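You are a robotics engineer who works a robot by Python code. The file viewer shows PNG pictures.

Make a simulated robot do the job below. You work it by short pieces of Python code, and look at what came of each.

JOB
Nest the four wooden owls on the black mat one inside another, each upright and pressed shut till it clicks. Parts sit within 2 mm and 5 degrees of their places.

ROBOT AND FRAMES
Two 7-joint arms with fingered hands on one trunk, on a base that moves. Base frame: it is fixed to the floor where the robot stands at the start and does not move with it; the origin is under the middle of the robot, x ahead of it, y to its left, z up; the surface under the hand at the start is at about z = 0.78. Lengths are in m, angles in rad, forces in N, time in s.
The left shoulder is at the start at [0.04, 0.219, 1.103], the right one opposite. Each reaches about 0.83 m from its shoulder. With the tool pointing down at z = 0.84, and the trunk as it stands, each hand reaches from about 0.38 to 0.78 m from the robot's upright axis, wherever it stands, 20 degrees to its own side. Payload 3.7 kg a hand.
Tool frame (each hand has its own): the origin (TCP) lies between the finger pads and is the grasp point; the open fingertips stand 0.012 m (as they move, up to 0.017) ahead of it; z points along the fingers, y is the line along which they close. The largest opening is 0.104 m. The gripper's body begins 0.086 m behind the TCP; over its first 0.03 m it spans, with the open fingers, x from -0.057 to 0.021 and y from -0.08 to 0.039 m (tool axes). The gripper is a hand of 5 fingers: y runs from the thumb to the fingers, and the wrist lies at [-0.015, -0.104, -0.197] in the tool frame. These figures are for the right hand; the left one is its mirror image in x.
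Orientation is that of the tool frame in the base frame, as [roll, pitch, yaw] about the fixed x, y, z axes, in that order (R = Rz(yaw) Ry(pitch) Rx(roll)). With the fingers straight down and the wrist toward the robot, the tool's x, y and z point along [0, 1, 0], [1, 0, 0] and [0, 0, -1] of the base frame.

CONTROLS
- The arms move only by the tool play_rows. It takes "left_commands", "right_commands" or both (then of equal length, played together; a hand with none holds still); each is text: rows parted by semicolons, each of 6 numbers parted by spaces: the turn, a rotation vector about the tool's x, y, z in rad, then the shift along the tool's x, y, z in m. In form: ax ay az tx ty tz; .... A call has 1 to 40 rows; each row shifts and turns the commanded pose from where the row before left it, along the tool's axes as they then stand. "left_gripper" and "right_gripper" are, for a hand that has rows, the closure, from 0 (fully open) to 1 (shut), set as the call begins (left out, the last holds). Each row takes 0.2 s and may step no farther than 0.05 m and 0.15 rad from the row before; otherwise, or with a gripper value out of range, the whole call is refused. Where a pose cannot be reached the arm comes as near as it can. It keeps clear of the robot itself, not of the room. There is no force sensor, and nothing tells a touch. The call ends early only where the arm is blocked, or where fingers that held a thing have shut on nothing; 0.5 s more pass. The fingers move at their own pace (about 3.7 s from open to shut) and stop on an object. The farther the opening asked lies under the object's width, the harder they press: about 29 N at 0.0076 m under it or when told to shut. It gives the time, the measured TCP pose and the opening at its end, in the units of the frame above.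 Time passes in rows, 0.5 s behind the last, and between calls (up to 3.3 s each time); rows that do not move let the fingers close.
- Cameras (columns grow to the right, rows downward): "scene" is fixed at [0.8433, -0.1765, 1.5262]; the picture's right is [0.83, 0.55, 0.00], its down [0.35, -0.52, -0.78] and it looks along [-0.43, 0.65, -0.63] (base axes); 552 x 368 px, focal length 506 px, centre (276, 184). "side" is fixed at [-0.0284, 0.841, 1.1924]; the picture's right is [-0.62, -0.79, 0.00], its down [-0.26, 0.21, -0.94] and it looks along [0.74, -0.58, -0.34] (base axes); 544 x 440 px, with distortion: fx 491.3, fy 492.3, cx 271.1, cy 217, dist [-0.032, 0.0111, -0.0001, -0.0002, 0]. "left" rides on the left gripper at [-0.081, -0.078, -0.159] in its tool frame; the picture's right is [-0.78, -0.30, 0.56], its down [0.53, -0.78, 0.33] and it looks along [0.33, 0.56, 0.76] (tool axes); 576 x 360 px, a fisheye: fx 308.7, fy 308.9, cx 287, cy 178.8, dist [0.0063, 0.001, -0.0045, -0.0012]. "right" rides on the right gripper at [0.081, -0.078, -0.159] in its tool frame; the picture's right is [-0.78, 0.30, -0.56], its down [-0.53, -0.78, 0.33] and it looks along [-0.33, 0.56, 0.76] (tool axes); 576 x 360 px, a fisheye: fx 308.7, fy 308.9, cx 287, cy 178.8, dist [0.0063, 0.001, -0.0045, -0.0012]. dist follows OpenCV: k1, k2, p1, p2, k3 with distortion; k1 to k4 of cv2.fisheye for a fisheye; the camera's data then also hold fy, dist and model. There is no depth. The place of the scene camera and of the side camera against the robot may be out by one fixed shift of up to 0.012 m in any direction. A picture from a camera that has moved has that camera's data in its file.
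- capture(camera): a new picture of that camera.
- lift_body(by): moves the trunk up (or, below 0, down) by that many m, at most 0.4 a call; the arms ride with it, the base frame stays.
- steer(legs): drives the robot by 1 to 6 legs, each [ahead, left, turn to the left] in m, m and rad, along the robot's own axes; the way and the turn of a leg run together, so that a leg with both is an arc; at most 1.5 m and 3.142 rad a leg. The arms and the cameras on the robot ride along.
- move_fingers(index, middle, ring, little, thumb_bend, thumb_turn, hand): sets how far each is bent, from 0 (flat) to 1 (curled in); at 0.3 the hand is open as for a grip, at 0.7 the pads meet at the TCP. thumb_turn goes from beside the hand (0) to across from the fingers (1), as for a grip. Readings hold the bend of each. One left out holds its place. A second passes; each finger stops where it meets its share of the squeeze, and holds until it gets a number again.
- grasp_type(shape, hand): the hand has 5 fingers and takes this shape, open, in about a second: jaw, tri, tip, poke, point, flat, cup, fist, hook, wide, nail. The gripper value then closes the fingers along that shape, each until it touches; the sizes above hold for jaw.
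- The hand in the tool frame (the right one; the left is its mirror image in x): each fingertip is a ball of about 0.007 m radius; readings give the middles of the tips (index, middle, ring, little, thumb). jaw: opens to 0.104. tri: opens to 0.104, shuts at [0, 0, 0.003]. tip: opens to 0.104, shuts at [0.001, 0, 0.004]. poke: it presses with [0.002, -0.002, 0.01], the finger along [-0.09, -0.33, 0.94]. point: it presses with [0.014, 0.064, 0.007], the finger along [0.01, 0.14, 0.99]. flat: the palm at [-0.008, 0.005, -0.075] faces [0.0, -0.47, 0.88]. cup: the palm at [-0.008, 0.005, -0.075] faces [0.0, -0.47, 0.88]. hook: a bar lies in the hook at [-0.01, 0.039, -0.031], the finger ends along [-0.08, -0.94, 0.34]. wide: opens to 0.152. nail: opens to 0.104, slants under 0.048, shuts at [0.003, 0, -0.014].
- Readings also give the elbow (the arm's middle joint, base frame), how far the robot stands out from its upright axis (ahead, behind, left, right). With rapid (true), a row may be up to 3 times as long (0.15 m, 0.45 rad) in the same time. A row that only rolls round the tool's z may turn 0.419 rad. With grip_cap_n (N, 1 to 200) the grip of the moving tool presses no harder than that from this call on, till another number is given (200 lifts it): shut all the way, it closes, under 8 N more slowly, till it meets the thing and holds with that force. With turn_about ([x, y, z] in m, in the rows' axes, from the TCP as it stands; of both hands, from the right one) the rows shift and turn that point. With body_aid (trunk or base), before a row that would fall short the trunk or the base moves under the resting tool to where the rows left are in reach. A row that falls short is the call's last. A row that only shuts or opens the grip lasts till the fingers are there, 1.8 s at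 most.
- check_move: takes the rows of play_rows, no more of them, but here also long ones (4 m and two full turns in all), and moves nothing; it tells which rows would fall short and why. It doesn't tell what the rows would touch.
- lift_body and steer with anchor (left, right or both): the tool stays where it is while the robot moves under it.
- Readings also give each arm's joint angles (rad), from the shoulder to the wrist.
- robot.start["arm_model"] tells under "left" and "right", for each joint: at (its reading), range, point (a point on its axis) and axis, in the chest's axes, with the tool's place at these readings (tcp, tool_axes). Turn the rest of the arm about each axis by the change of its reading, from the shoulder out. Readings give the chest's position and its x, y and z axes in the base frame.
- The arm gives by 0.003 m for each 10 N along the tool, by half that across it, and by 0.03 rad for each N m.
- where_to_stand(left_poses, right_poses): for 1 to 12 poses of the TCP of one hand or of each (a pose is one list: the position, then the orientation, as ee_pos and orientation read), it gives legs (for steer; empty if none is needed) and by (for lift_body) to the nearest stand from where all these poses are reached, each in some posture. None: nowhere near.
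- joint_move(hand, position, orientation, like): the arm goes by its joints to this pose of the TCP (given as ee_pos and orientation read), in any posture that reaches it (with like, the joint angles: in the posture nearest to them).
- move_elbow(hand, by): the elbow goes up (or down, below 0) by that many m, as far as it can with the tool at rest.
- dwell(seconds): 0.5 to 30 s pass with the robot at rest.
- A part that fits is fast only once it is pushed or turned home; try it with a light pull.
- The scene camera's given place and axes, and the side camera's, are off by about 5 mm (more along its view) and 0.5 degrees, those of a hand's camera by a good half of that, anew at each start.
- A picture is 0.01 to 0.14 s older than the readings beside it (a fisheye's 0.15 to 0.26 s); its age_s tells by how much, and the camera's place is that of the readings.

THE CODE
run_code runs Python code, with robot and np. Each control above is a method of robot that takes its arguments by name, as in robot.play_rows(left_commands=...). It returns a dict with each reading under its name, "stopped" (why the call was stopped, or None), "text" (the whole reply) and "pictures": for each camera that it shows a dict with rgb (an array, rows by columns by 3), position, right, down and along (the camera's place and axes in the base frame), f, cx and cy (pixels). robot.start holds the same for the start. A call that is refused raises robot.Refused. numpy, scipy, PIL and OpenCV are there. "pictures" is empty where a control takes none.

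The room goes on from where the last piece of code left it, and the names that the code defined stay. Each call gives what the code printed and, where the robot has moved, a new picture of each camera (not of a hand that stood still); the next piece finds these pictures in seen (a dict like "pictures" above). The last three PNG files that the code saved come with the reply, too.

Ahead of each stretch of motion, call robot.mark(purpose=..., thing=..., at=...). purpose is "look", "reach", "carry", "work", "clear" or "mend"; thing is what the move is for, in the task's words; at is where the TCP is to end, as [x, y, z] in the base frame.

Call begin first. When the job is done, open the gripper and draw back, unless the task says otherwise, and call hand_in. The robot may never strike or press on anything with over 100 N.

Request:
begin()

```text
The code runs in /workdir/runs/start0.
time_s: 0.0
left_ee_pos: [0.3094, 0.3812, 1.0604]
left_orientation: [-3.141, 0.0, 1.573]
left_width: 0.1036
left_shape: jaw
left_bend: [0.3, 0.3, 0.3, 0.3, 0.3, 0.97]
left_fingertips: [[-0.006, 0.0587, 0.0028], [0.0118, 0.059, 0.0045], [0.0283, 0.0607, 0.0001], [0.0425, 0.0569, -0.019], [-0.0001, -0.0588, 0.0016]]
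left_joint angles: [0.981, 2.019, -0.503, 2.304, 1.812, -1.199, 0.501]
left_elbow: [-0.056, 0.5083, 1.1882]
right_ee_pos: [0.4258, 0.0204, 1.0596]
right_orientation: [3.141, 0.002, 1.571]
right_width: 0.1036
right_shape: jaw
right_bend: [0.3, 0.3, 0.3, 0.3, 0.3, 0.97]
right_fingertips: [[0.0062, 0.0579, 0.0031], [-0.0111, 0.0583, 0.0039], [-0.0288, 0.0587, -0.0002], [-0.0424, 0.0573, -0.019], [0.0008, -0.0587, 0.0024]]
right_joint angles: [1.977, 0.281, -1.468, 1.89, -1.778, 1.674, -1.555]
right_elbow: [0.3242, -0.2896, 1.2263]
trunk travel left (down, up): [-0.34, 0.131]
robot x, y, heading: [-0.0006, -0.0032, 0.0]
stands out: [0.501, 0.38, 0.587, 0.341]
chest position: [-0.0005, 0.0019, 1.1029]
chest axes: [[1.0, 0.0, -0.0005], [0.0, 1.0, -0.0018], [0.0005, 0.0018, 1.0]]
at 0 s; pictures: scene, right, left, side
```

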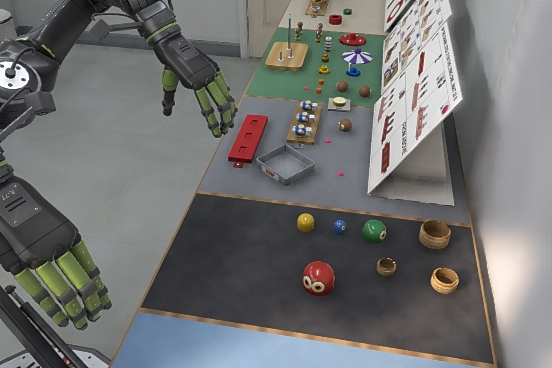

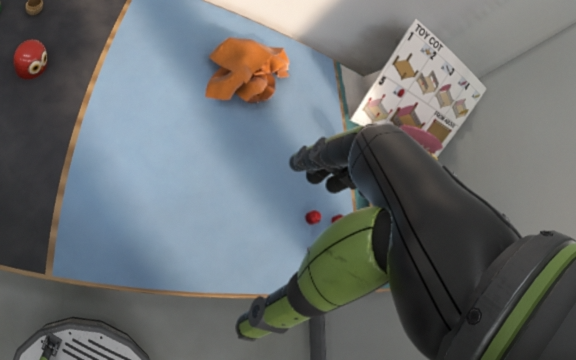

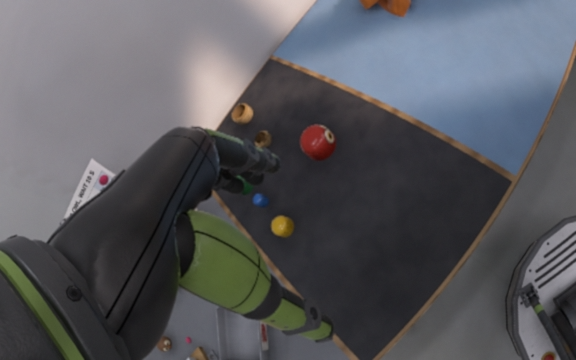

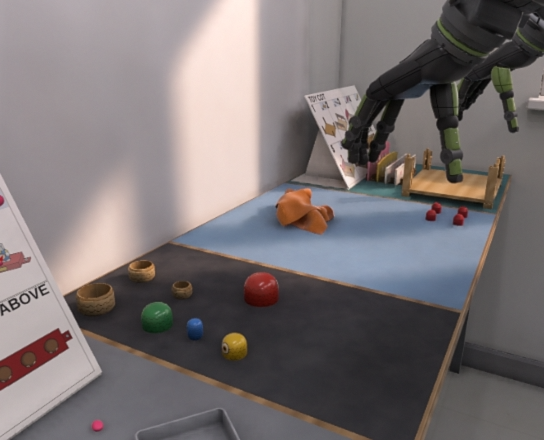

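```python
import numpy as np, cv2
from PIL import Image
S=robot.start
print(S.keys())
for k,p in S['pictures'].items():
    print(k,{a:(b if a!='rgb' else b.shape) for a,b in p.items()})
def crop(p,x0,y0,x1,y1,s,name):
    im=Image.fromarray(p['rgb'] if isinstance(p,dict) else p).crop((x0,y0,x1,y1)).resize(((x1-x0)*s,(y1-y0)*s),Image.BICUBIC)
    im.save(name); return im
crop(S['pictures']['scene'],280,195,480,315,6,'a.png')
crop(S['pictures']['side'],60,245,300,375,5,'b.png')
crop(S['pictures']['left'],210,90,360,250,6,'c.png')
print(S['arm_model'])
```

```text
dict_keys(['stopped', 'text', 'time_s', 'left_ee_pos', 'left_orientation', 'left_width', 'left_shape', 'left_bend', 'left_fingertips', 'left_joint angles', 'left_elbow', 'right_ee_pos', 'right_orientation', 'right_width', 'right_shape', 'right_bend', 'right_fingertips', 'right_joint angles', 'right_elbow', 'trunk travel left (down, up)', 'robot x, y, heading', 'stands out', 'chest position', 'chest axes', 'pictures', 'arm_model'])
scene {'position': array([ 0.8433, -0.1765,  1.5262]), 'right': array([0.8336, 0.5524, 0.    ]), 'down': array([ 0.346 , -0.5221, -0.7795]), 'along': array([-0.4306,  0.6498, -0.6264]), 'f': 505.5, 'cx': 276.0, 'cy': 184.0, 'age_s': 0.045, 'rgb': (368, 552, 3)}
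right {'position': array([0.3473, 0.1007, 1.2181]), 'right': array([ 0.2951, -0.7763,  0.5569]), 'down': array([-0.7777, -0.5338, -0.3321]), 'along': array([ 0.5551, -0.3352, -0.7612]), 'f': 308.7, 'cx': 287.0, 'cy': 178.8, 'fy': 308.9, 'dist': array([ 0.0063,  0.001 , -0.0045, -0.0012]), 'model': 'fisheye', 'age_s': 0.218, 'rgb': (360, 576, 3)}
left {'position': array([0.2312, 0.3005, 1.2169]), 'right': array([-0.2966, -0.7761, -0.5567]), 'down': array([-0.7762,  0.5354, -0.3328]), 'along': array([ 0.5563,  0.3334, -0.7612]), 'f': 308.7, 'cx': 287.0, 'cy': 178.8, 'fy': 308.9, 'dist': array([ 0.0063,  0.001 , -0.0045, -0.0012]), 'model': 'fisheye', 'age_s': 0.215, 'rgb': (360, 576, 3)}
side {'position': array([-0.0284,  0.841 ,  1.1924]), 'right': array([-0.6185, -0.7858,  0.    ]), 'down': array([-0.2633,  0.2072, -0.9422]), 'along': array([ 0.7404, -0.5827, -0.335 ]), 'f': 491.3, 'cx': 271.1, 'cy': 217.0, 'fy': 492.3, 'dist': array([-0.032 ,  0.0111, -0.0001, -0.0002,  0.    ]), 'model': 'radial', 'age_s': 0.052, 'rgb': (440, 544, 3)}
{'left': {'at': [0.98157, 2.01917, -0.50318, 2.30401, 1.81148, -1.19834, 0.50126], 'range': [[-1.15192, 2.96706], [-0.40143, 2.56563], [-2.56563, 2.56563], [0.03491, 2.51327], [-2.86234, 2.86234], [-2.00713, 2.00713], [-3.00197, 3.00197]], 'point': [[0.0395, 0.1486, 0.0009], [0.0395, 0.2172, 0.001], [0.0052, 0.3029, 0.0241], [-0.0579, 0.507, 0.0876], [0.0297, 0.4812, 0.1165], [0.2032, 0.392, 0.1564], [0.2363, 0.3921, 0.1125]], 'axis': [[0.0, -1.0, -0.0018], [0.5553, -0.0015, 0.8317], [0.3605, -0.9007, -0.2423], [0.3888, 0.3813, -0.8387], [-0.8713, 0.4482, -0.2002], [-0.3836, -0.8762, -0.2919], [-0.6023, -0.0022, 0.7983]], 'slides': [False, False, False, False, False, False, False], 'tcp': [0.3078, 0.3775, -0.0409], 'tool_axes': [[0.0, 1.0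, 0.0028], [1.0, 0.0, 0.0006], [0.0006, 0.0028, -1.0]]}, 'right': {'at': [1.97693, 0.28082, -1.46852, 1.89019, -1.77919, 1.67412, -1.55456], 'range': [[-1.15192, 2.96706], [-0.40143, 2.56563], [-2.56563, 2.56563], [0.03491, 2.51327], [-2.86234, 2.86234], [-2.00713, 2.00713], [-3.00197, 3.00197]], 'point': [[0.0395, -0.1526, 0.0003], [0.0395, -0.2211, 0.0002], [0.1235, -0.2476, 0.0363], [0.3237, -0.2902, 0.1247], [0.3348, -0.1963, 0.1402], [0.3198, 0.0017, 0.1551], [0.353, 0.0018, 0.1112]], 'axis': [[0.0, -1.0, -0.0018], [0.3954, 0.0017, -0.9185], [0.8825, -0.2779, 0.3794], [-0.4194, -0.0997, 0.9023], [-0.0749, 0.9944, 0.0751], [-0.7983, -0.0147, -0.602], [0.6021, 0.002, -0.7985]], 'slides': [False, False, False, False, False, False, False], 'tcp': [0.4243, 0.0172, -0.042], 'tool_axes': [[0.0001, 1.0, 0.0025], [1.0, -0.0001, 0.0003], [0.0003, 0.0025, -1.0]]}}
at 0 s; pictures: a.png, b.png, c.png
```

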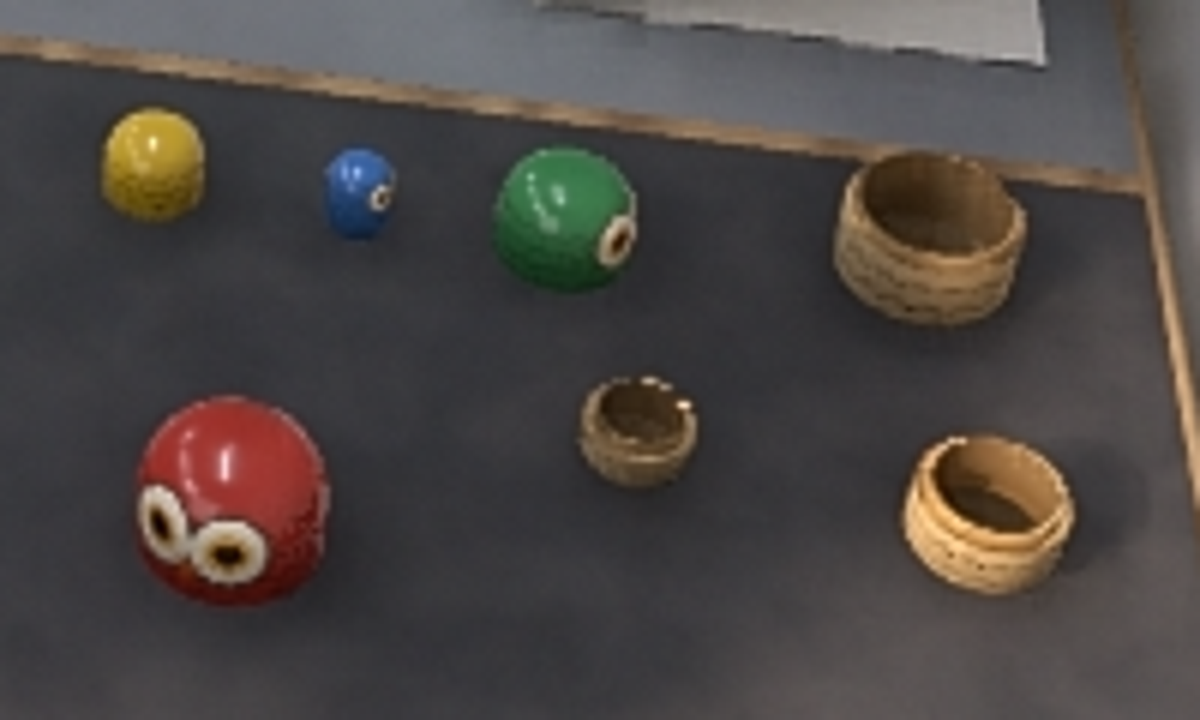

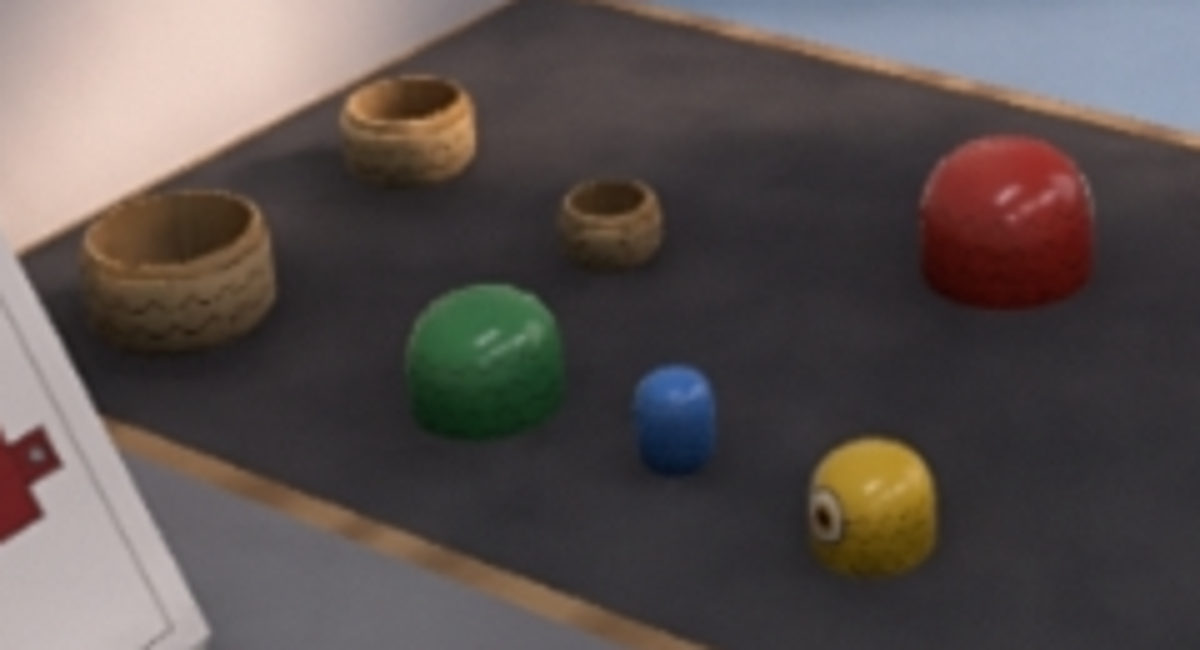

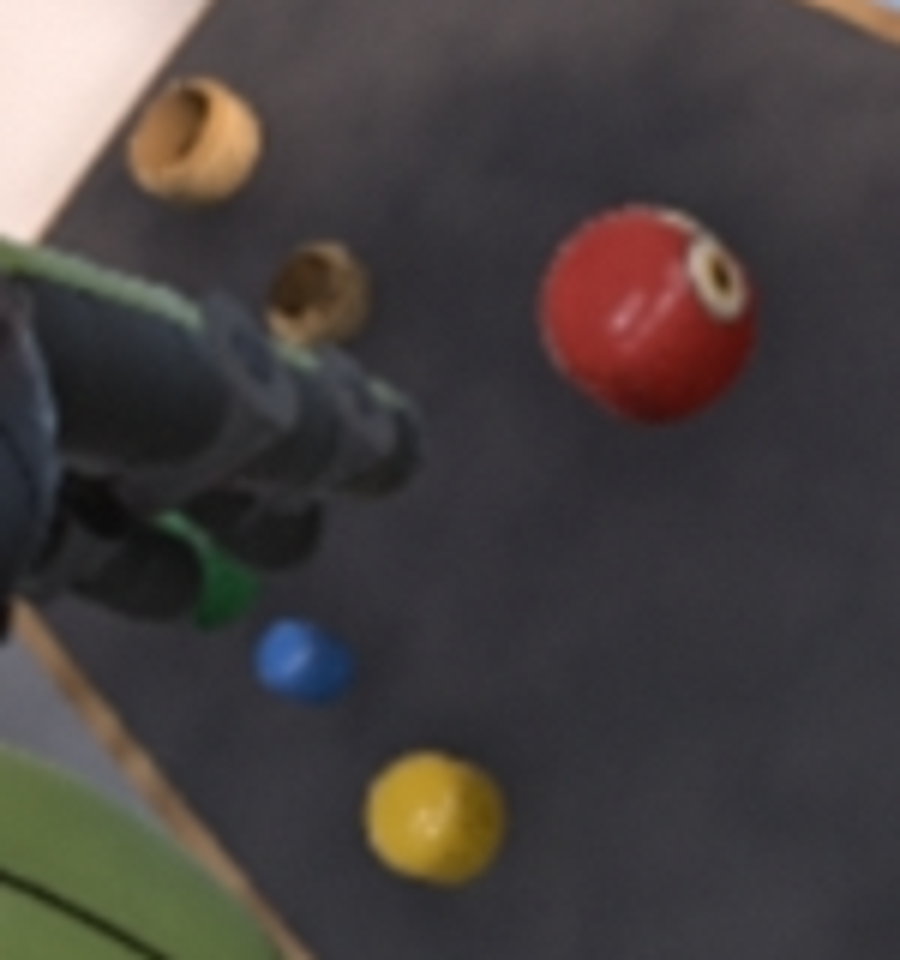

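```python
import time
from scipy.spatial.transform import Rotation as Rot
from scipy.optimize import least_squares
def avgcap(cam,n=8):
    ps=[robot.capture(camera=cam)['pictures'][cam] for i in range(n)]
    p=dict(ps[-1]); p['rgb']=np.clip(np.mean([q['rgb'].astype(float) for q in ps],0)+.5,0,255).astype(np.uint8)
    p['std']=np.std([q['rgb'].astype(float) for q in ps],0).mean()
    return p
t=time.time()
P0={c:avgcap(c) for c in ['scene','side','left','right']}
print(time.time()-t,[P0[c]['std'] for c in P0])
r=robot.capture(camera='scene'); print(r['text'])
def Rc(p):
    R=np.array([p['right'],p['down'],p['along']],float)
    u,s,vt=np.linalg.svd(R); return u@vt
def proj(p,X):
    X=np.atleast_2d(X); c=(X-p['position'])@Rc(p).T
    x=c[:,0]/c[:,2]; y=c[:,1]/c[:,2]
    m=p.get('model')
    if m=='fisheye':
        rr=np.hypot(c[:,0],c[:,1]); th=np.arctan2(rr,c[:,2]); k=p['dist']
        td=th*(1+k[0]*th**2+k[1]*th**4+k[2]*th**6+k[3]*th**8)
        x=c[:,0]/np.maximum(rr,1e-12)*td; y=c[:,1]/np.maximum(rr,1e-12)*td
    elif m=='radial':
        k1,k2,p1,p2,k3=p['dist']; r2=x*x+y*y; d=1+k1*r2+k2*r2**2+k3*r2**3
        x,y=x*d+2*p1*x*y+p2*(r2+2*x*x), y*d+p1*(r2+2*y*y)+2*p2*x*y
    return np.c_[p['f']*x+p['cx'],p.get('fy',p['f'])*y+p['cy']]
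def ray(p,uv):
    x=(uv[0]-p['cx'])/p['f']; y=(uv[1]-p['cy'])/p.get('fy',p['f']); m=p.get('model')
    if m=='fisheye':
        td=np.hypot(x,y); th=td; k=p['dist']
        for i in range(20): th=td/(1+k[0]*th**2+k[1]*th**4+k[2]*th**6+k[3]*th**8)
        d=np.array([x/td*np.sin(th),y/td*np.sin(th),np.cos(th)])
    else:
        if m=='radial':
            x,y=cv2.undistortPoints(np.array([[[x,y]]],float),np.eye(3),np.array(p['dist']))[0,0]
        d=np.array([x,y,1.])
    d=Rc(p).T@d; return d/np.linalg.norm(d)
def tri(obs):
    A=np.zeros((3,3));b=np.zeros(3)
    for p,uv in obs:
        d=ray(p,uv); M=np.eye(3)-np.outer(d,d); A+=M; b+=M@p['position']
    X=np.linalg.solve(A,b)
    return X,[np.round(proj(p,X)[0]-uv,1) for p,uv in obs]
def onz(p,uv,z):
    d=ray(p,uv); return p['position']+d*(z-p['position'][2])/d[2]
sc=lambda x,y:(280+x/6-.5,195+y/6-.5); sd=lambda x,y:(60+x/5-.5,245+y/5-.5); lf=lambda x,y:(210+x/6-.5,90+y/6-.5)
O={'yellow':(sc(154,165),sd(873,507),lf(435,818)),'blue':(sc(359,194),sd(675,420),lf(305,662)),'green':(sc(566,219),sd(486,361),None),
'red':(sc(233,501),sd(1007,222),lf(648,313)),'B1':(sc(930,237),sd(178,270),None),'B2':(sc(989,514),sd(408,130),lf(195,140)),'B3':(sc(638,432),sd(611,224),lf(318,295))}
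for k,v in O.items():
    print(k,*tri([(P0[c],uv) for c,uv in zip(['scene','side','left'],v) if uv]))
crop(P0['scene'],280,195,480,315,6,'a.png')
crop(P0['side'],60,245,300,375,5,'b.png')
crop(P0['scene'],0,0,552,368,2,'c.png')
```

```text
15.554015159606934 [np.float64(0.7103398305740825), np.float64(0.6901803274718252), np.float64(1.7367257416194881), np.float64(5.466724441334982)]
taken
yellow [0.46168928 0.51982457 0.7933023 ] [array([ 2.1, -2.4]), array([0.6, 0.7]), array([ 3.4, -0.5])]
blue [0.53021287 0.54362194 0.79655234] [array([ 1.9, -2.6]), array([0.4, 0.6]), array([ 3.2, -0.4])]
green [0.59632055 0.56946989 0.79391585] [array([ 1.5, -0.8]), array([2., 1.])]
red [0.56356606 0.39697189 0.79858208] [array([ 2.2, -2.9]), array([0. , 1.2]), array([ 3.4, -1.2])]
B1 [0.70468862 0.62676472 0.79740589] [array([ 1.3, -0.9]), array([1.7, 1.1])]
B2 [0.76136431 0.52416428 0.79642817] [array([ 1.7, -3. ]), array([-0.1,  0.7]), array([ 2.6, -0.6])]
B3 [0.65557179 0.4978929  0.79364029] [array([ 1.8, -2.9]), array([-0.2,  0.6]), array([ 3.2, -0.6])]
at 0 s; pictures: a.png, b.png, c.png
```

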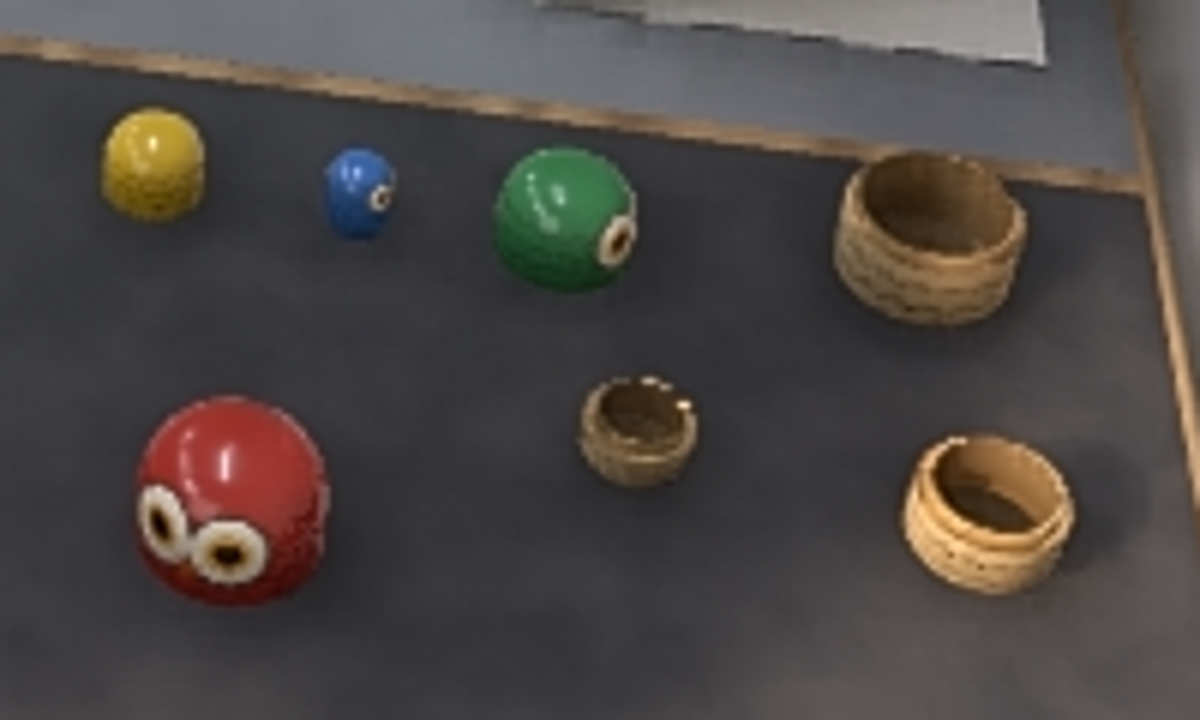

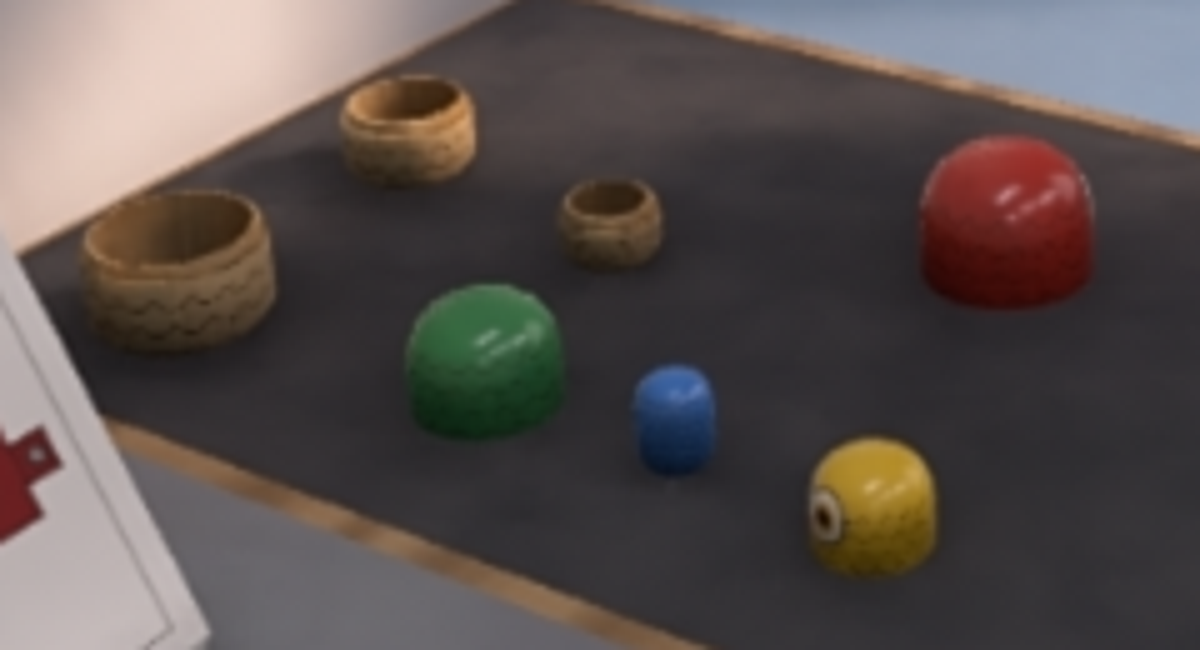

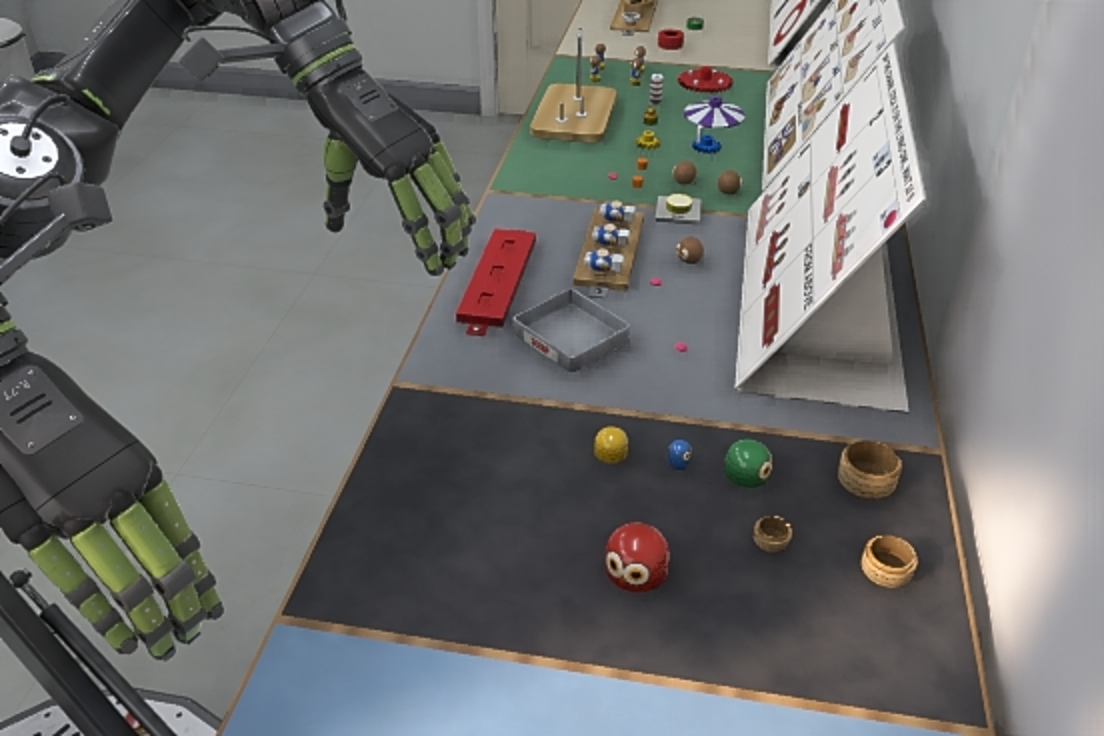

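```python
s2=lambda x,y:(x/2-.5,y/2-.5)
for n,uv in dict(fl=(393,384),fr=(280,618),bl=(941,452),br=(991,730),card_front=(737,388),card_back=(907,409),e2=(490,190)).items():
    print(n,onz(P0['scene'],s2(*uv),0.778).round(3))
for n,uv in dict(fr=(464,311),br=(170,242),card_front=(101,372)).items():
    print(n,onz(P0['side'],uv,0.778).round(3))
for n,uv in dict(fr=(516,179),br=(272,56)).items():
    print(n,onz(P0['left'],uv,0.778).round(3))
crop(P0['side'],0,0,544,440,2,'a.png')
crop(P0['left'],0,0,576,360,2,'b.png')
crop(P0['right'],0,0,576,360,2,'c.png')
```

```text
fl [0.19  0.474 0.778]
fr [0.322 0.164 0.778]
bl [0.754 0.711 0.778]
br [0.888 0.405 0.778]
card_front [0.525 0.688 0.778]
card_back [0.701 0.76  0.778]
e2 [0.01  0.908 0.778]
fr [0.329 0.156 0.778]
br [0.896 0.397 0.778]
card_front [0.542 0.682 0.778]
fr [0.33  0.171 0.778]
br [0.895 0.41  0.778]
at 0 s; pictures: a.png, b.png, c.png
```

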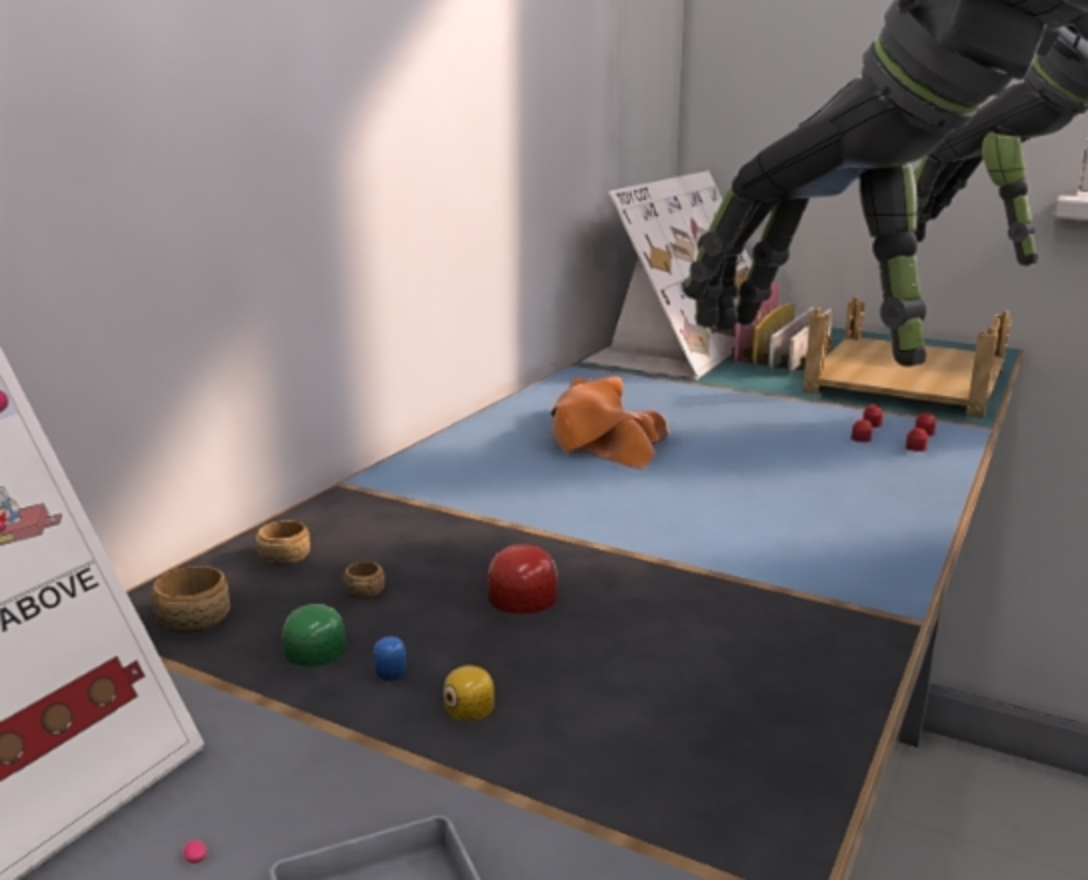

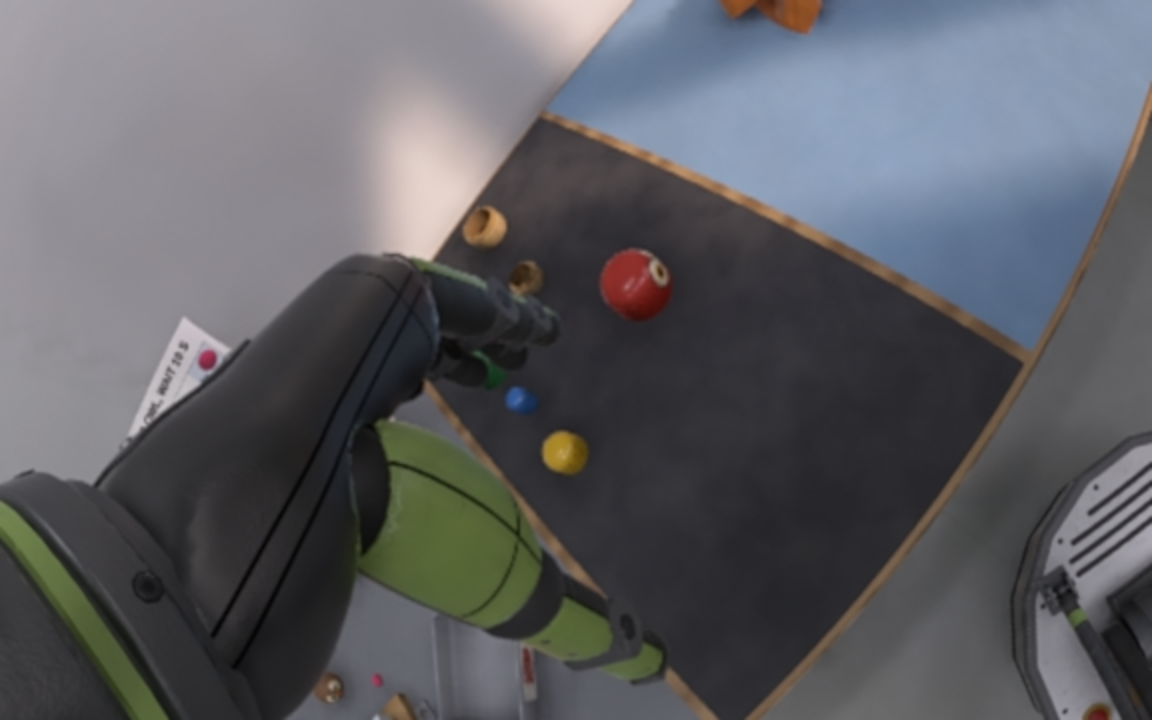

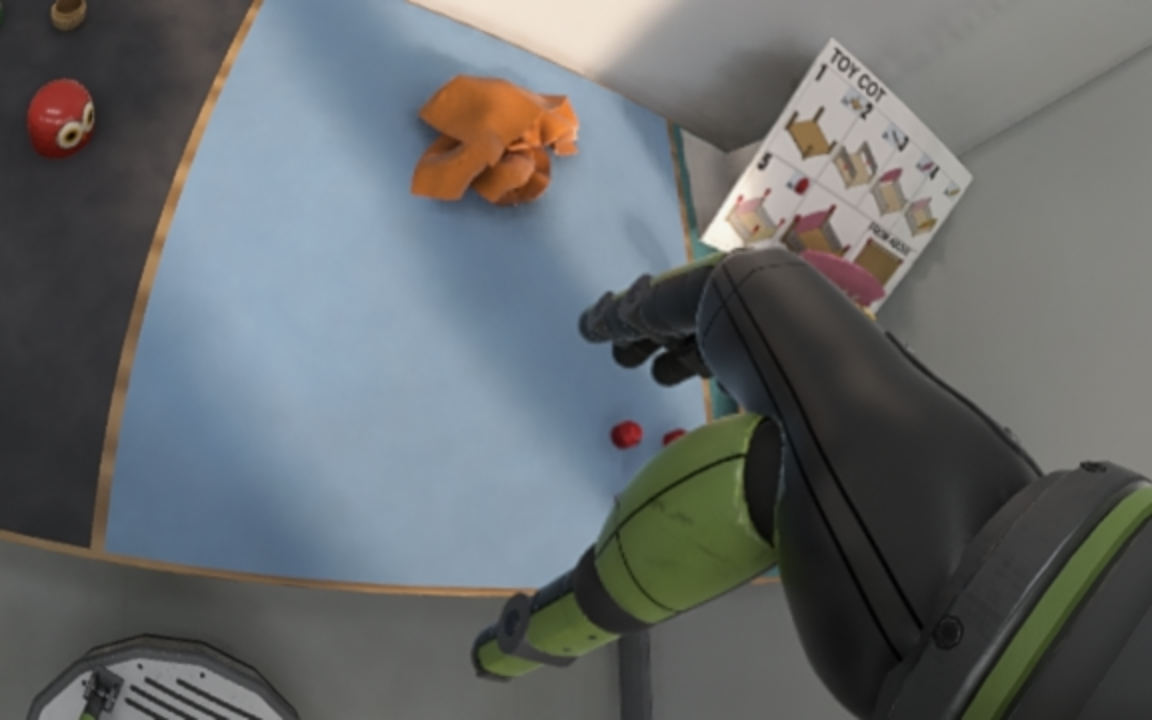

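```python
A0=np.deg2rad(23.0)
U=np.array([np.cos(A0),np.sin(A0),0]);V=np.array([-np.sin(A0),np.cos(A0),0])
uv=lambda X:np.array([X@U,X@V,X[2]]).round(3)
print(tri([(P0['left'],(529,295)),(P0['right'],(50,345))]))
for q in [(506,322),(515,275),(545,232),(572,217),(512,355)]: print(onz(P0['left'],q,0.25).round(3))
for q in [(15,355),(40,328),(75,317),(110,326),(148,357)]: print(onz(P0['right'],q,0.25).round(3))
for z in [0.3,0.5,0.6,0.7,0.78]: print(z,onz(P0['scene'],(10,289),z).round(3),onz(P0['scene'],(65,360),z).round(3))
POS={k:tri([(P0[c],q) for c,q in zip(['scene','side','left'],v) if q])[0] for k,v in O.items()}
for k in POS: print(k,uv(POS[k]))
def ori(psi): return [np.pi,0,np.pi/2+psi]
for h in ['left','right']:
  for d in [-20,0,23,45,60,75]:
    poses=[[*POS[k][:2],0.80,*ori(np.deg2rad(d))] for k in POS]+[[*POS[k][:2],0.90,*ori(np.deg2rad(d))] for k in ['B1','B2','yellow','red']]
    r=robot.where_to_stand(**{h+'_poses':poses}); print(h,d,r['text'] if r else r)
```

```text
(array([0.13437924, 0.16550369, 0.28374629]), [array([0.7, 0.4]), array([-0.1, -0.9])])
[0.1   0.256 0.25 ]
[0.208 0.173 0.25 ]
[0.262 0.029 0.25 ]
[ 0.247 -0.072  0.25 ]
[0.    0.278 0.25 ]
[0.034 0.251 0.25 ]
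[0.154 0.212 0.25 ]
[0.24  0.132 0.25 ]
[0.268 0.029 0.25 ]
[ 0.232 -0.111  0.25 ]
0.3 [-0.397  0.213  0.3  ] [-0.055  0.148  0.3  ]
0.5 [-0.195  0.15   0.5  ] [0.091 0.095 0.5  ]
0.6 [-0.094  0.118  0.6  ] [0.164 0.068 0.6  ]
0.7 [0.008 0.086 0.7  ] [0.238 0.042 0.7  ]
0.78 [0.089 0.061 0.78 ] [0.296 0.021 0.78 ]
yellow [0.628 0.298 0.793]
blue [0.7   0.293 0.797]
green [0.771 0.291 0.794]
red [0.674 0.145 0.799]
B1 [0.894 0.302 0.797]
B2 [0.906 0.185 0.796]
B3 [0.798 0.202 0.794]
left -20 legs: [[0.15, 0.15, 0.0], [0.0, 0.0, -0.262]]
by: 0.0
left 0 legs: [[0.225, 0.075, 0.0]]
by: 0.0
left 23 legs: [[0.15, 0.075, 0.0], [0.0, 0.0, -0.262]]
by: 0.0
left 45 legs: [[0.225, 0.0, 0.0]]
by: 0.0
left 60 legs: [[0.225, 0.0, 0.0]]
by: 0.0
left 75 legs: [[0.15, 0.075, 0.0], [0.0, 0.0, -0.262]]
by: 0.0
right -20 legs: [[0.225, 0.15, 0.0], [0.0, 0.0, 1.571]]
by: 0.0
right 0 legs: [[0.225, 0.225, 0.0], [0.0, 0.0, 1.047]]
by: 0.0
right 23 legs: [[0.0, 0.375, 0.0], [0.0, 0.0, 1.047]]
by: 0.0
right 45 legs: [[0.075, 0.3, 0.0], [0.0, 0.0, 1.047]]
by: 0.0
right 60 legs: [[0.075, 0.3, 0.0], [0.0, 0.0, 1.047]]
by: 0.0
right 75 legs: [[0.15, 0.225, 0.0], [0.0, 0.0, 1.047]]
by: 0.0
at 0 s; pictures: scene, side
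```

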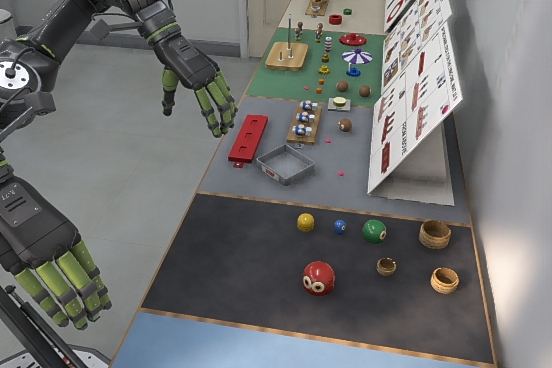

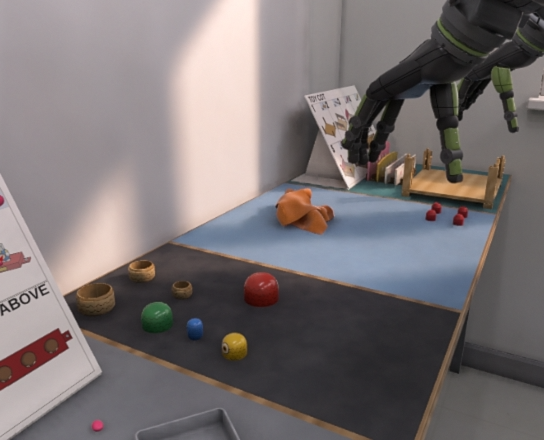

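```python
print('leg',uv(onz(P0['side'],(456,371),0)))
print('card top',uv(tri([(P0['scene'],(463,98)),(P0['left'],(92,159))])[0]))
AM=S['arm_model']['left']
def fk(q,AM=AM):
    R=np.eye(3);t=np.zeros(3);pts=[]
    for i in range(7):
        p=np.array(AM['point'][i]);a=np.array(AM['axis'][i]);a/=np.linalg.norm(a)
        pts.append(R@p+t)
        Ri=Rot.from_rotvec(a*(q[i]-AM['at'][i])).as_matrix()
        t=R@(p-Ri@p)+t;R=R@Ri
    return R@np.array(AM['tcp'])+t,R@np.array(AM['tool_axes']).T,pts
def Rt(psi): return Rot.from_euler('xyz',ori(psi)).as_matrix()
rg=np.array(AM['range'])
def ik(X,R,chest,q0):
    def f(q):
        p,Rq,pts=fk(q); return np.r_[p+chest-X,0.3*Rot.from_matrix(Rq@R.T).as_rotvec(),0.002*(q-q0)]
    s=least_squares(f,q0,bounds=(rg[:,0],rg[:,1])); return s.x,np.linalg.norm(s.fun[:6])
chest=np.array([0.15,0.04,1.103])
for k in POS:
  for z in [0.80,0.9]:
    q,e=ik(np.r_[POS[k][:2],z],Rt(np.deg2rad(40)),chest,np.array(AM['at']))
    pts=fk(q)[2]
    print(k,z,q.round(2),round(e,4),uv(pts[3]+chest),uv(pts[5]+chest))
```

```text
leg [ 0.436 -0.943  0.   ]
card top [0.905 0.43  1.043]
yellow 0.8 [ 0.77  1.84 -1.35  2.26  0.57 -0.93  1.66] 0.0001 [0.357 0.465 1.154] [0.524 0.282 0.997]
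yellow 0.9 [ 0.9   1.99 -1.11  2.34  0.98 -1.05  1.37] 0.0001 [0.314 0.468 1.182] [0.524 0.282 1.097]
blue 0.8 [ 0.6   1.67 -1.04  2.03  0.73 -0.95  1.48] 0.0001 [0.399 0.455 1.122] [0.596 0.277 0.997]
blue 0.9 [ 0.74  1.78 -0.88  2.09  1.02 -1.11  1.26] 0.0 [0.374 0.461 1.151] [0.596 0.277 1.097]
green 0.8 [ 0.58  1.46 -0.85  1.75  0.81 -1.02  1.22] 0.0 [0.433 0.436 1.07 ] [0.667 0.275 0.997]
green 0.9 [ 0.75  1.53 -0.75  1.81  0.99 -1.23  1.06] 0.0 [0.426 0.442 1.094] [0.667 0.275 1.097]
red 0.8 [ 0.62  1.23 -0.89  2.19  0.56 -1.54  1.58] 0.0001 [0.463 0.402 1.014] [0.57  0.129 0.997]
red 0.9 [ 0.88  1.28 -0.83  2.26  0.82 -1.73  1.49] 0.0 [0.476 0.403 1.047] [0.57  0.129 1.097]
B1 0.8 [ 0.94  1.1  -0.93  1.11  0.87 -1.01  0.77] 0.0 [0.507 0.363 1.021] [0.789 0.285 0.997]
B1 0.9 [ 1.13  1.14 -0.9   1.18  0.91 -1.23  0.69] 0.0001 [0.511 0.369 1.053] [0.789 0.285 1.097]
B2 0.8 [ 1.06  0.89 -1.02  1.13  0.71 -1.15  0.97] 0.0001 [0.542 0.306 1.009] [0.801 0.169 0.997]
B2 0.9 [ 1.24  0.93 -1.01  1.2   0.78 -1.34  0.89] 0.0001 [0.55  0.312 1.048] [0.801 0.169 1.097]
B3 0.8 [ 0.76  1.18 -0.88  1.7   0.68 -1.27  1.23] 0.0 [0.481 0.388 1.016] [0.694 0.186 0.997]
B3 0.9 [ 0.97  1.22 -0.85  1.76  0.83 -1.47  1.12] 0.0 [0.489 0.39  1.047] [0.694 0.186 1.097]
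at 0 s; pictures: none, as the robot has not moved
```

```python
robot.mark(purpose="reach",thing="smallest (blue) owl",at=[0.53,0.544,0.80])
r=robot.steer(legs=[[0.15,0.04,0.0]]); print(r['text'])
r=robot.grasp_type(shape='tri',hand='left'); print(r['text'])
last=r
```

```text
time_s: 2.0
left_ee_pos: [0.4569, 0.4238, 1.0598]
left_orientation: [-3.14, 0.001, 1.575]
left_width: 0.1038
left_shape: jaw
left_bend: [0.3, 0.3, 0.3, 0.3, 0.3, 0.97]
left_fingertips: [[-0.006, 0.0587, 0.0028], [0.0118, 0.059, 0.0045], [0.0283, 0.0607, 0.0001], [0.0425, 0.0569, -0.019], [-0.0001, -0.0588, 0.0016]]
left_joint angles: [0.983, 2.019, -0.503, 2.304, 1.813, -1.199, 0.501]
left_elbow: [0.0921, 0.5504, 1.1876]
right_ee_pos: [0.5759, 0.0634, 1.0584]
right_orientation: [-3.141, 0.002, 1.574]
right_width: 0.1036
right_shape: jaw
right_bend: [0.3, 0.3, 0.3, 0.3, 0.3, 0.97]
right_fingertips: [[0.0062, 0.0579, 0.0031], [-0.0111, 0.0583, 0.0039], [-0.0288, 0.0587, -0.0002], [-0.0424, 0.0573, -0.019], [0.0008, -0.0587, 0.0024]]
right_joint angles: [1.977, 0.281, -1.47, 1.888, -1.778, 1.676, -1.555]
right_elbow: [0.4777, -0.2479, 1.2301]
trunk travel left (down, up): [-0.34, 0.131]
robot x, y, heading: [0.1491, 0.041, 0.005]
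stands out: [0.502, 0.38, 0.587, 0.341]
chest position: [0.1505, 0.0428, 1.1032]
chest axes: [[1.0, 0.0039, -0.0007], [-0.004, 1.0, -0.002], [0.0007, 0.002, 1.0]]
time_s: 2.9
left_ee_pos: [0.4564, 0.4235, 1.0599]
left_orientation: [-3.141, 0.001, 1.575]
left_width: 0.1019
left_shape: tri
left_bend: [0.31, 0.3, 0.94, 0.93, 0.3, 0.97]
left_fingertips: [[-0.0077, 0.058, 0.0023], [0.0093, 0.0591, 0.0036], [0.0251, -0.0071, -0.0523], [0.0372, -0.0091, -0.0564], [0.0002, -0.0602, 0.0017]]
left_joint angles: [0.983, 2.019, -0.504, 2.304, 1.812, -1.199, 0.501]
left_elbow: [0.0922, 0.5471, 1.1844]
right_ee_pos: [0.5754, 0.0632, 1.0587]
right_orientation: [-3.141, 0.002, 1.574]
right_width: 0.1036
right_shape: jaw
right_bend: [0.3, 0.3, 0.3, 0.3, 0.3, 0.97]
right_fingertips: [[0.0062, 0.0579, 0.0031], [-0.0111, 0.0583, 0.0039], [-0.0288, 0.0587, -0.0002], [-0.0424, 0.0573, -0.019], [0.0008, -0.0587, 0.0024]]
right_joint angles: [1.977, 0.281, -1.468, 1.888, -1.778, 1.676, -1.555]
right_elbow: [0.4754, -0.2467, 1.2306]
trunk travel left (down, up): [-0.34, 0.131]
robot x, y, heading: [0.149, 0.0409, 0.005]
stands out: [0.501, 0.38, 0.587, 0.341]
chest position: [0.1502, 0.0425, 1.1032]
chest axes: [[1.0, 0.004, -0.0004], [-0.004, 1.0, -0.0018], [0.0004, 0.0018, 1.0]]
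at 3 s; pictures: scene, right, left, side
```

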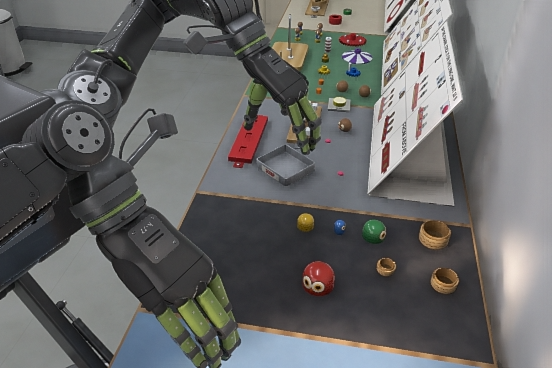

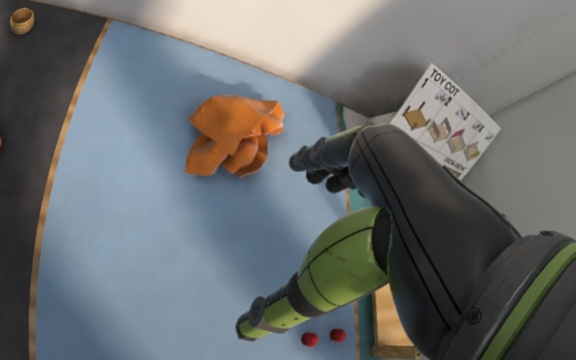

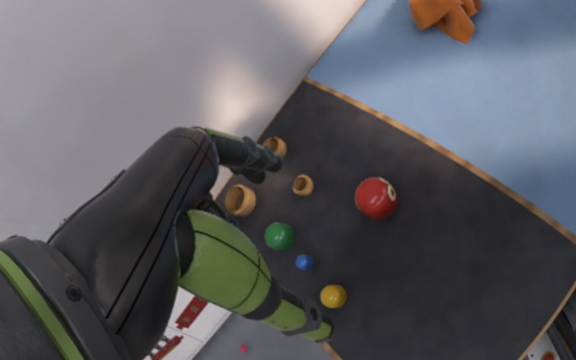

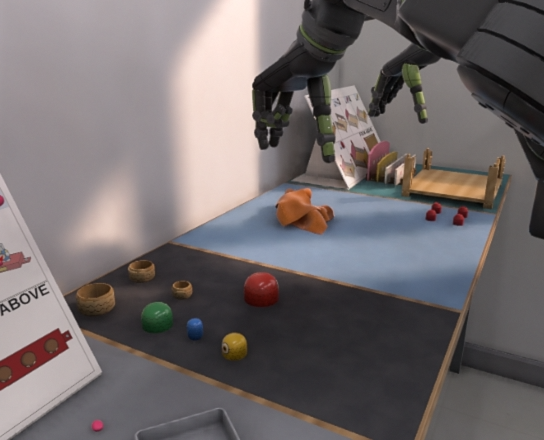

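```python
LOG={}
def snap(name,cams=('left','scene','side'),n=4):
    d={c:avgcap(c,n if c=='left' else 2) for c in cams}; d['r']={k:v for k,v in last.items() if k!='pictures'}; d['cmd']=(CMD[0].copy(),CMD[1].copy()); LOG[name]=d; return d
def Rof(r): return Rot.from_euler('xyz',r['left_orientation']).as_matrix()
CMD=[np.array(last['left_ee_pos']),Rof(last)]
LOG['s0']=dict(P0,r={k:v for k,v in S.items() if k!='pictures'})
snap('s1',('left','scene','side','right'))
def rows_for(poses):
    p,R=CMD; out=[]
    for p2,R2 in poses:
        out.append(np.r_[Rot.from_matrix(R.T@R2).as_rotvec(),R.T@(p2-p)]); p,R=p2,R2
    return '; '.join(' '.join('%.6f'%x for x in r) for r in out)
def path(pts,R1=None,step=0.03,n=None,rnd=0.03):
    # rounded polyline from the commanded pose, eased at both ends
    P=[CMD[0]]+[np.array(p,float) for p in pts]; Q=[P[0]]
    for i in range(1,len(P)-1):
        a=P[i-1]-P[i];b=P[i+1]-P[i];la,lb=np.linalg.norm(a),np.linalg.norm(b)
        a=P[i]+a/la*min(rnd,la/2);b=P[i]+b/lb*min(rnd,lb/2)
        Q+=[(1-t)**2*a+2*t*(1-t)*P[i]+t*t*b for t in np.linspace(0,1,12)]
    Q=np.array(Q+[P[-1]]); s=np.r_[0,np.cumsum(np.linalg.norm(np.diff(Q,axis=0),axis=1))]
    R1=CMD[1] if R1 is None else R1; rv=Rot.from_matrix(CMD[1].T@R1).as_rotvec()
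    if n is None: n=int(max(1,np.ceil(1.3*s[-1]/step),np.ceil(1.3*np.linalg.norm(rv)/0.12)))
    t=np.arange(1,n+1)/n; t=0.45*t+0.55*(3*t*t-2*t**3)
    return [(np.array([np.interp(x*s[-1],s,Q[:,j]) for j in range(3)]),CMD[1]@Rot.from_rotvec(rv*x).as_matrix()) for x in t]
def play(poses,grip=None,**kw):
    global last
    if grip is not None: kw['left_gripper']=float(grip)
    last=robot.play_rows(left_commands=rows_for(poses),**kw)
    CMD[0],CMD[1]=poses[-1][0].copy(),poses[-1][1].copy(); rep(); return last
def rep():
    r=last
    print('t',r['time_s'],'stopped',r['stopped'],'pos',r['left_ee_pos'],'err mm',((np.array(r['left_ee_pos'])-CMD[0])*1e3).round(1),'rot err',Rot.from_matrix(Rof(r)@CMD[1].T).as_rotvec().round(3),'w',r['left_width'])
    print('  tips',[r['left_fingertips'][i] for i in (0,1,4)],'bend',r['left_bend'],'q',r['left_joint angles'],'elbow',r['left_elbow'],'chest',r['chest position'])
PSI=np.deg2rad(40); RG=Rt(PSI)
ps=path([[0.530,0.544,0.885]],RG,step=0.04)
print(robot.check_move(left_commands=rows_for(ps))['text'])
play(ps,grip=0.55)
d=snap('s2')
crop(d['left'],0,0,576,360,2,'a.png')
for k in LOG:
    p=LOG[k]['left'];r=LOG[k]['r'];print(k,Rof(r).T@(p['position']-r['left_ee_pos']),(Rc(p)@Rof(r)).round(4).tolist())
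```

```text
every row is in reach
left fingertips at the last pose, as now bent (base frame): [[0.58, 0.574, 0.883], [0.57, 0.587, 0.882], [0.509, 0.557, 0.939], [0.5, 0.565, 0.943], [0.485, 0.504, 0.884]]
t 5.6 stopped None pos [0.5332, 0.5418, 0.8855] err mm [ 3.2 -2.2  0.5] rot err [ 0.002 -0.003  0.001] w 0.0458
  tips [[-0.0081, 0.0307, 0.0034], [0.0083, 0.0315, 0.0034], [-0.0001, -0.0321, 0.0029]] bend [0.53, 0.52, 0.95, 0.96, 0.53, 1.0] q [0.681, 1.763, -0.855, 2.105, 0.972, -1.108, 1.312] elbow [0.1699, 0.5727, 1.1494] chest [0.1507, 0.0428, 1.1032]
s0 [-0.08052748 -0.07847038 -0.15645352] [[-0.7754, -0.298, 0.5568], [0.5371, -0.7749, 0.3333], [0.3322, 0.5575, 0.7608]]
s1 [-0.08213111 -0.07813915 -0.15837167] [[-0.7762, -0.2957, 0.5569], [0.5349, -0.7764, 0.3332], [0.3338, 0.5565, 0.7608]]
s2 [-0.08153053 -0.07870614 -0.15800233] [[-0.776, -0.2977, 0.5561], [0.5358, -0.7763, 0.332], [0.3328, 0.5556, 0.7619]]
at 6 s; pictures: scene, left, side, a.png
```

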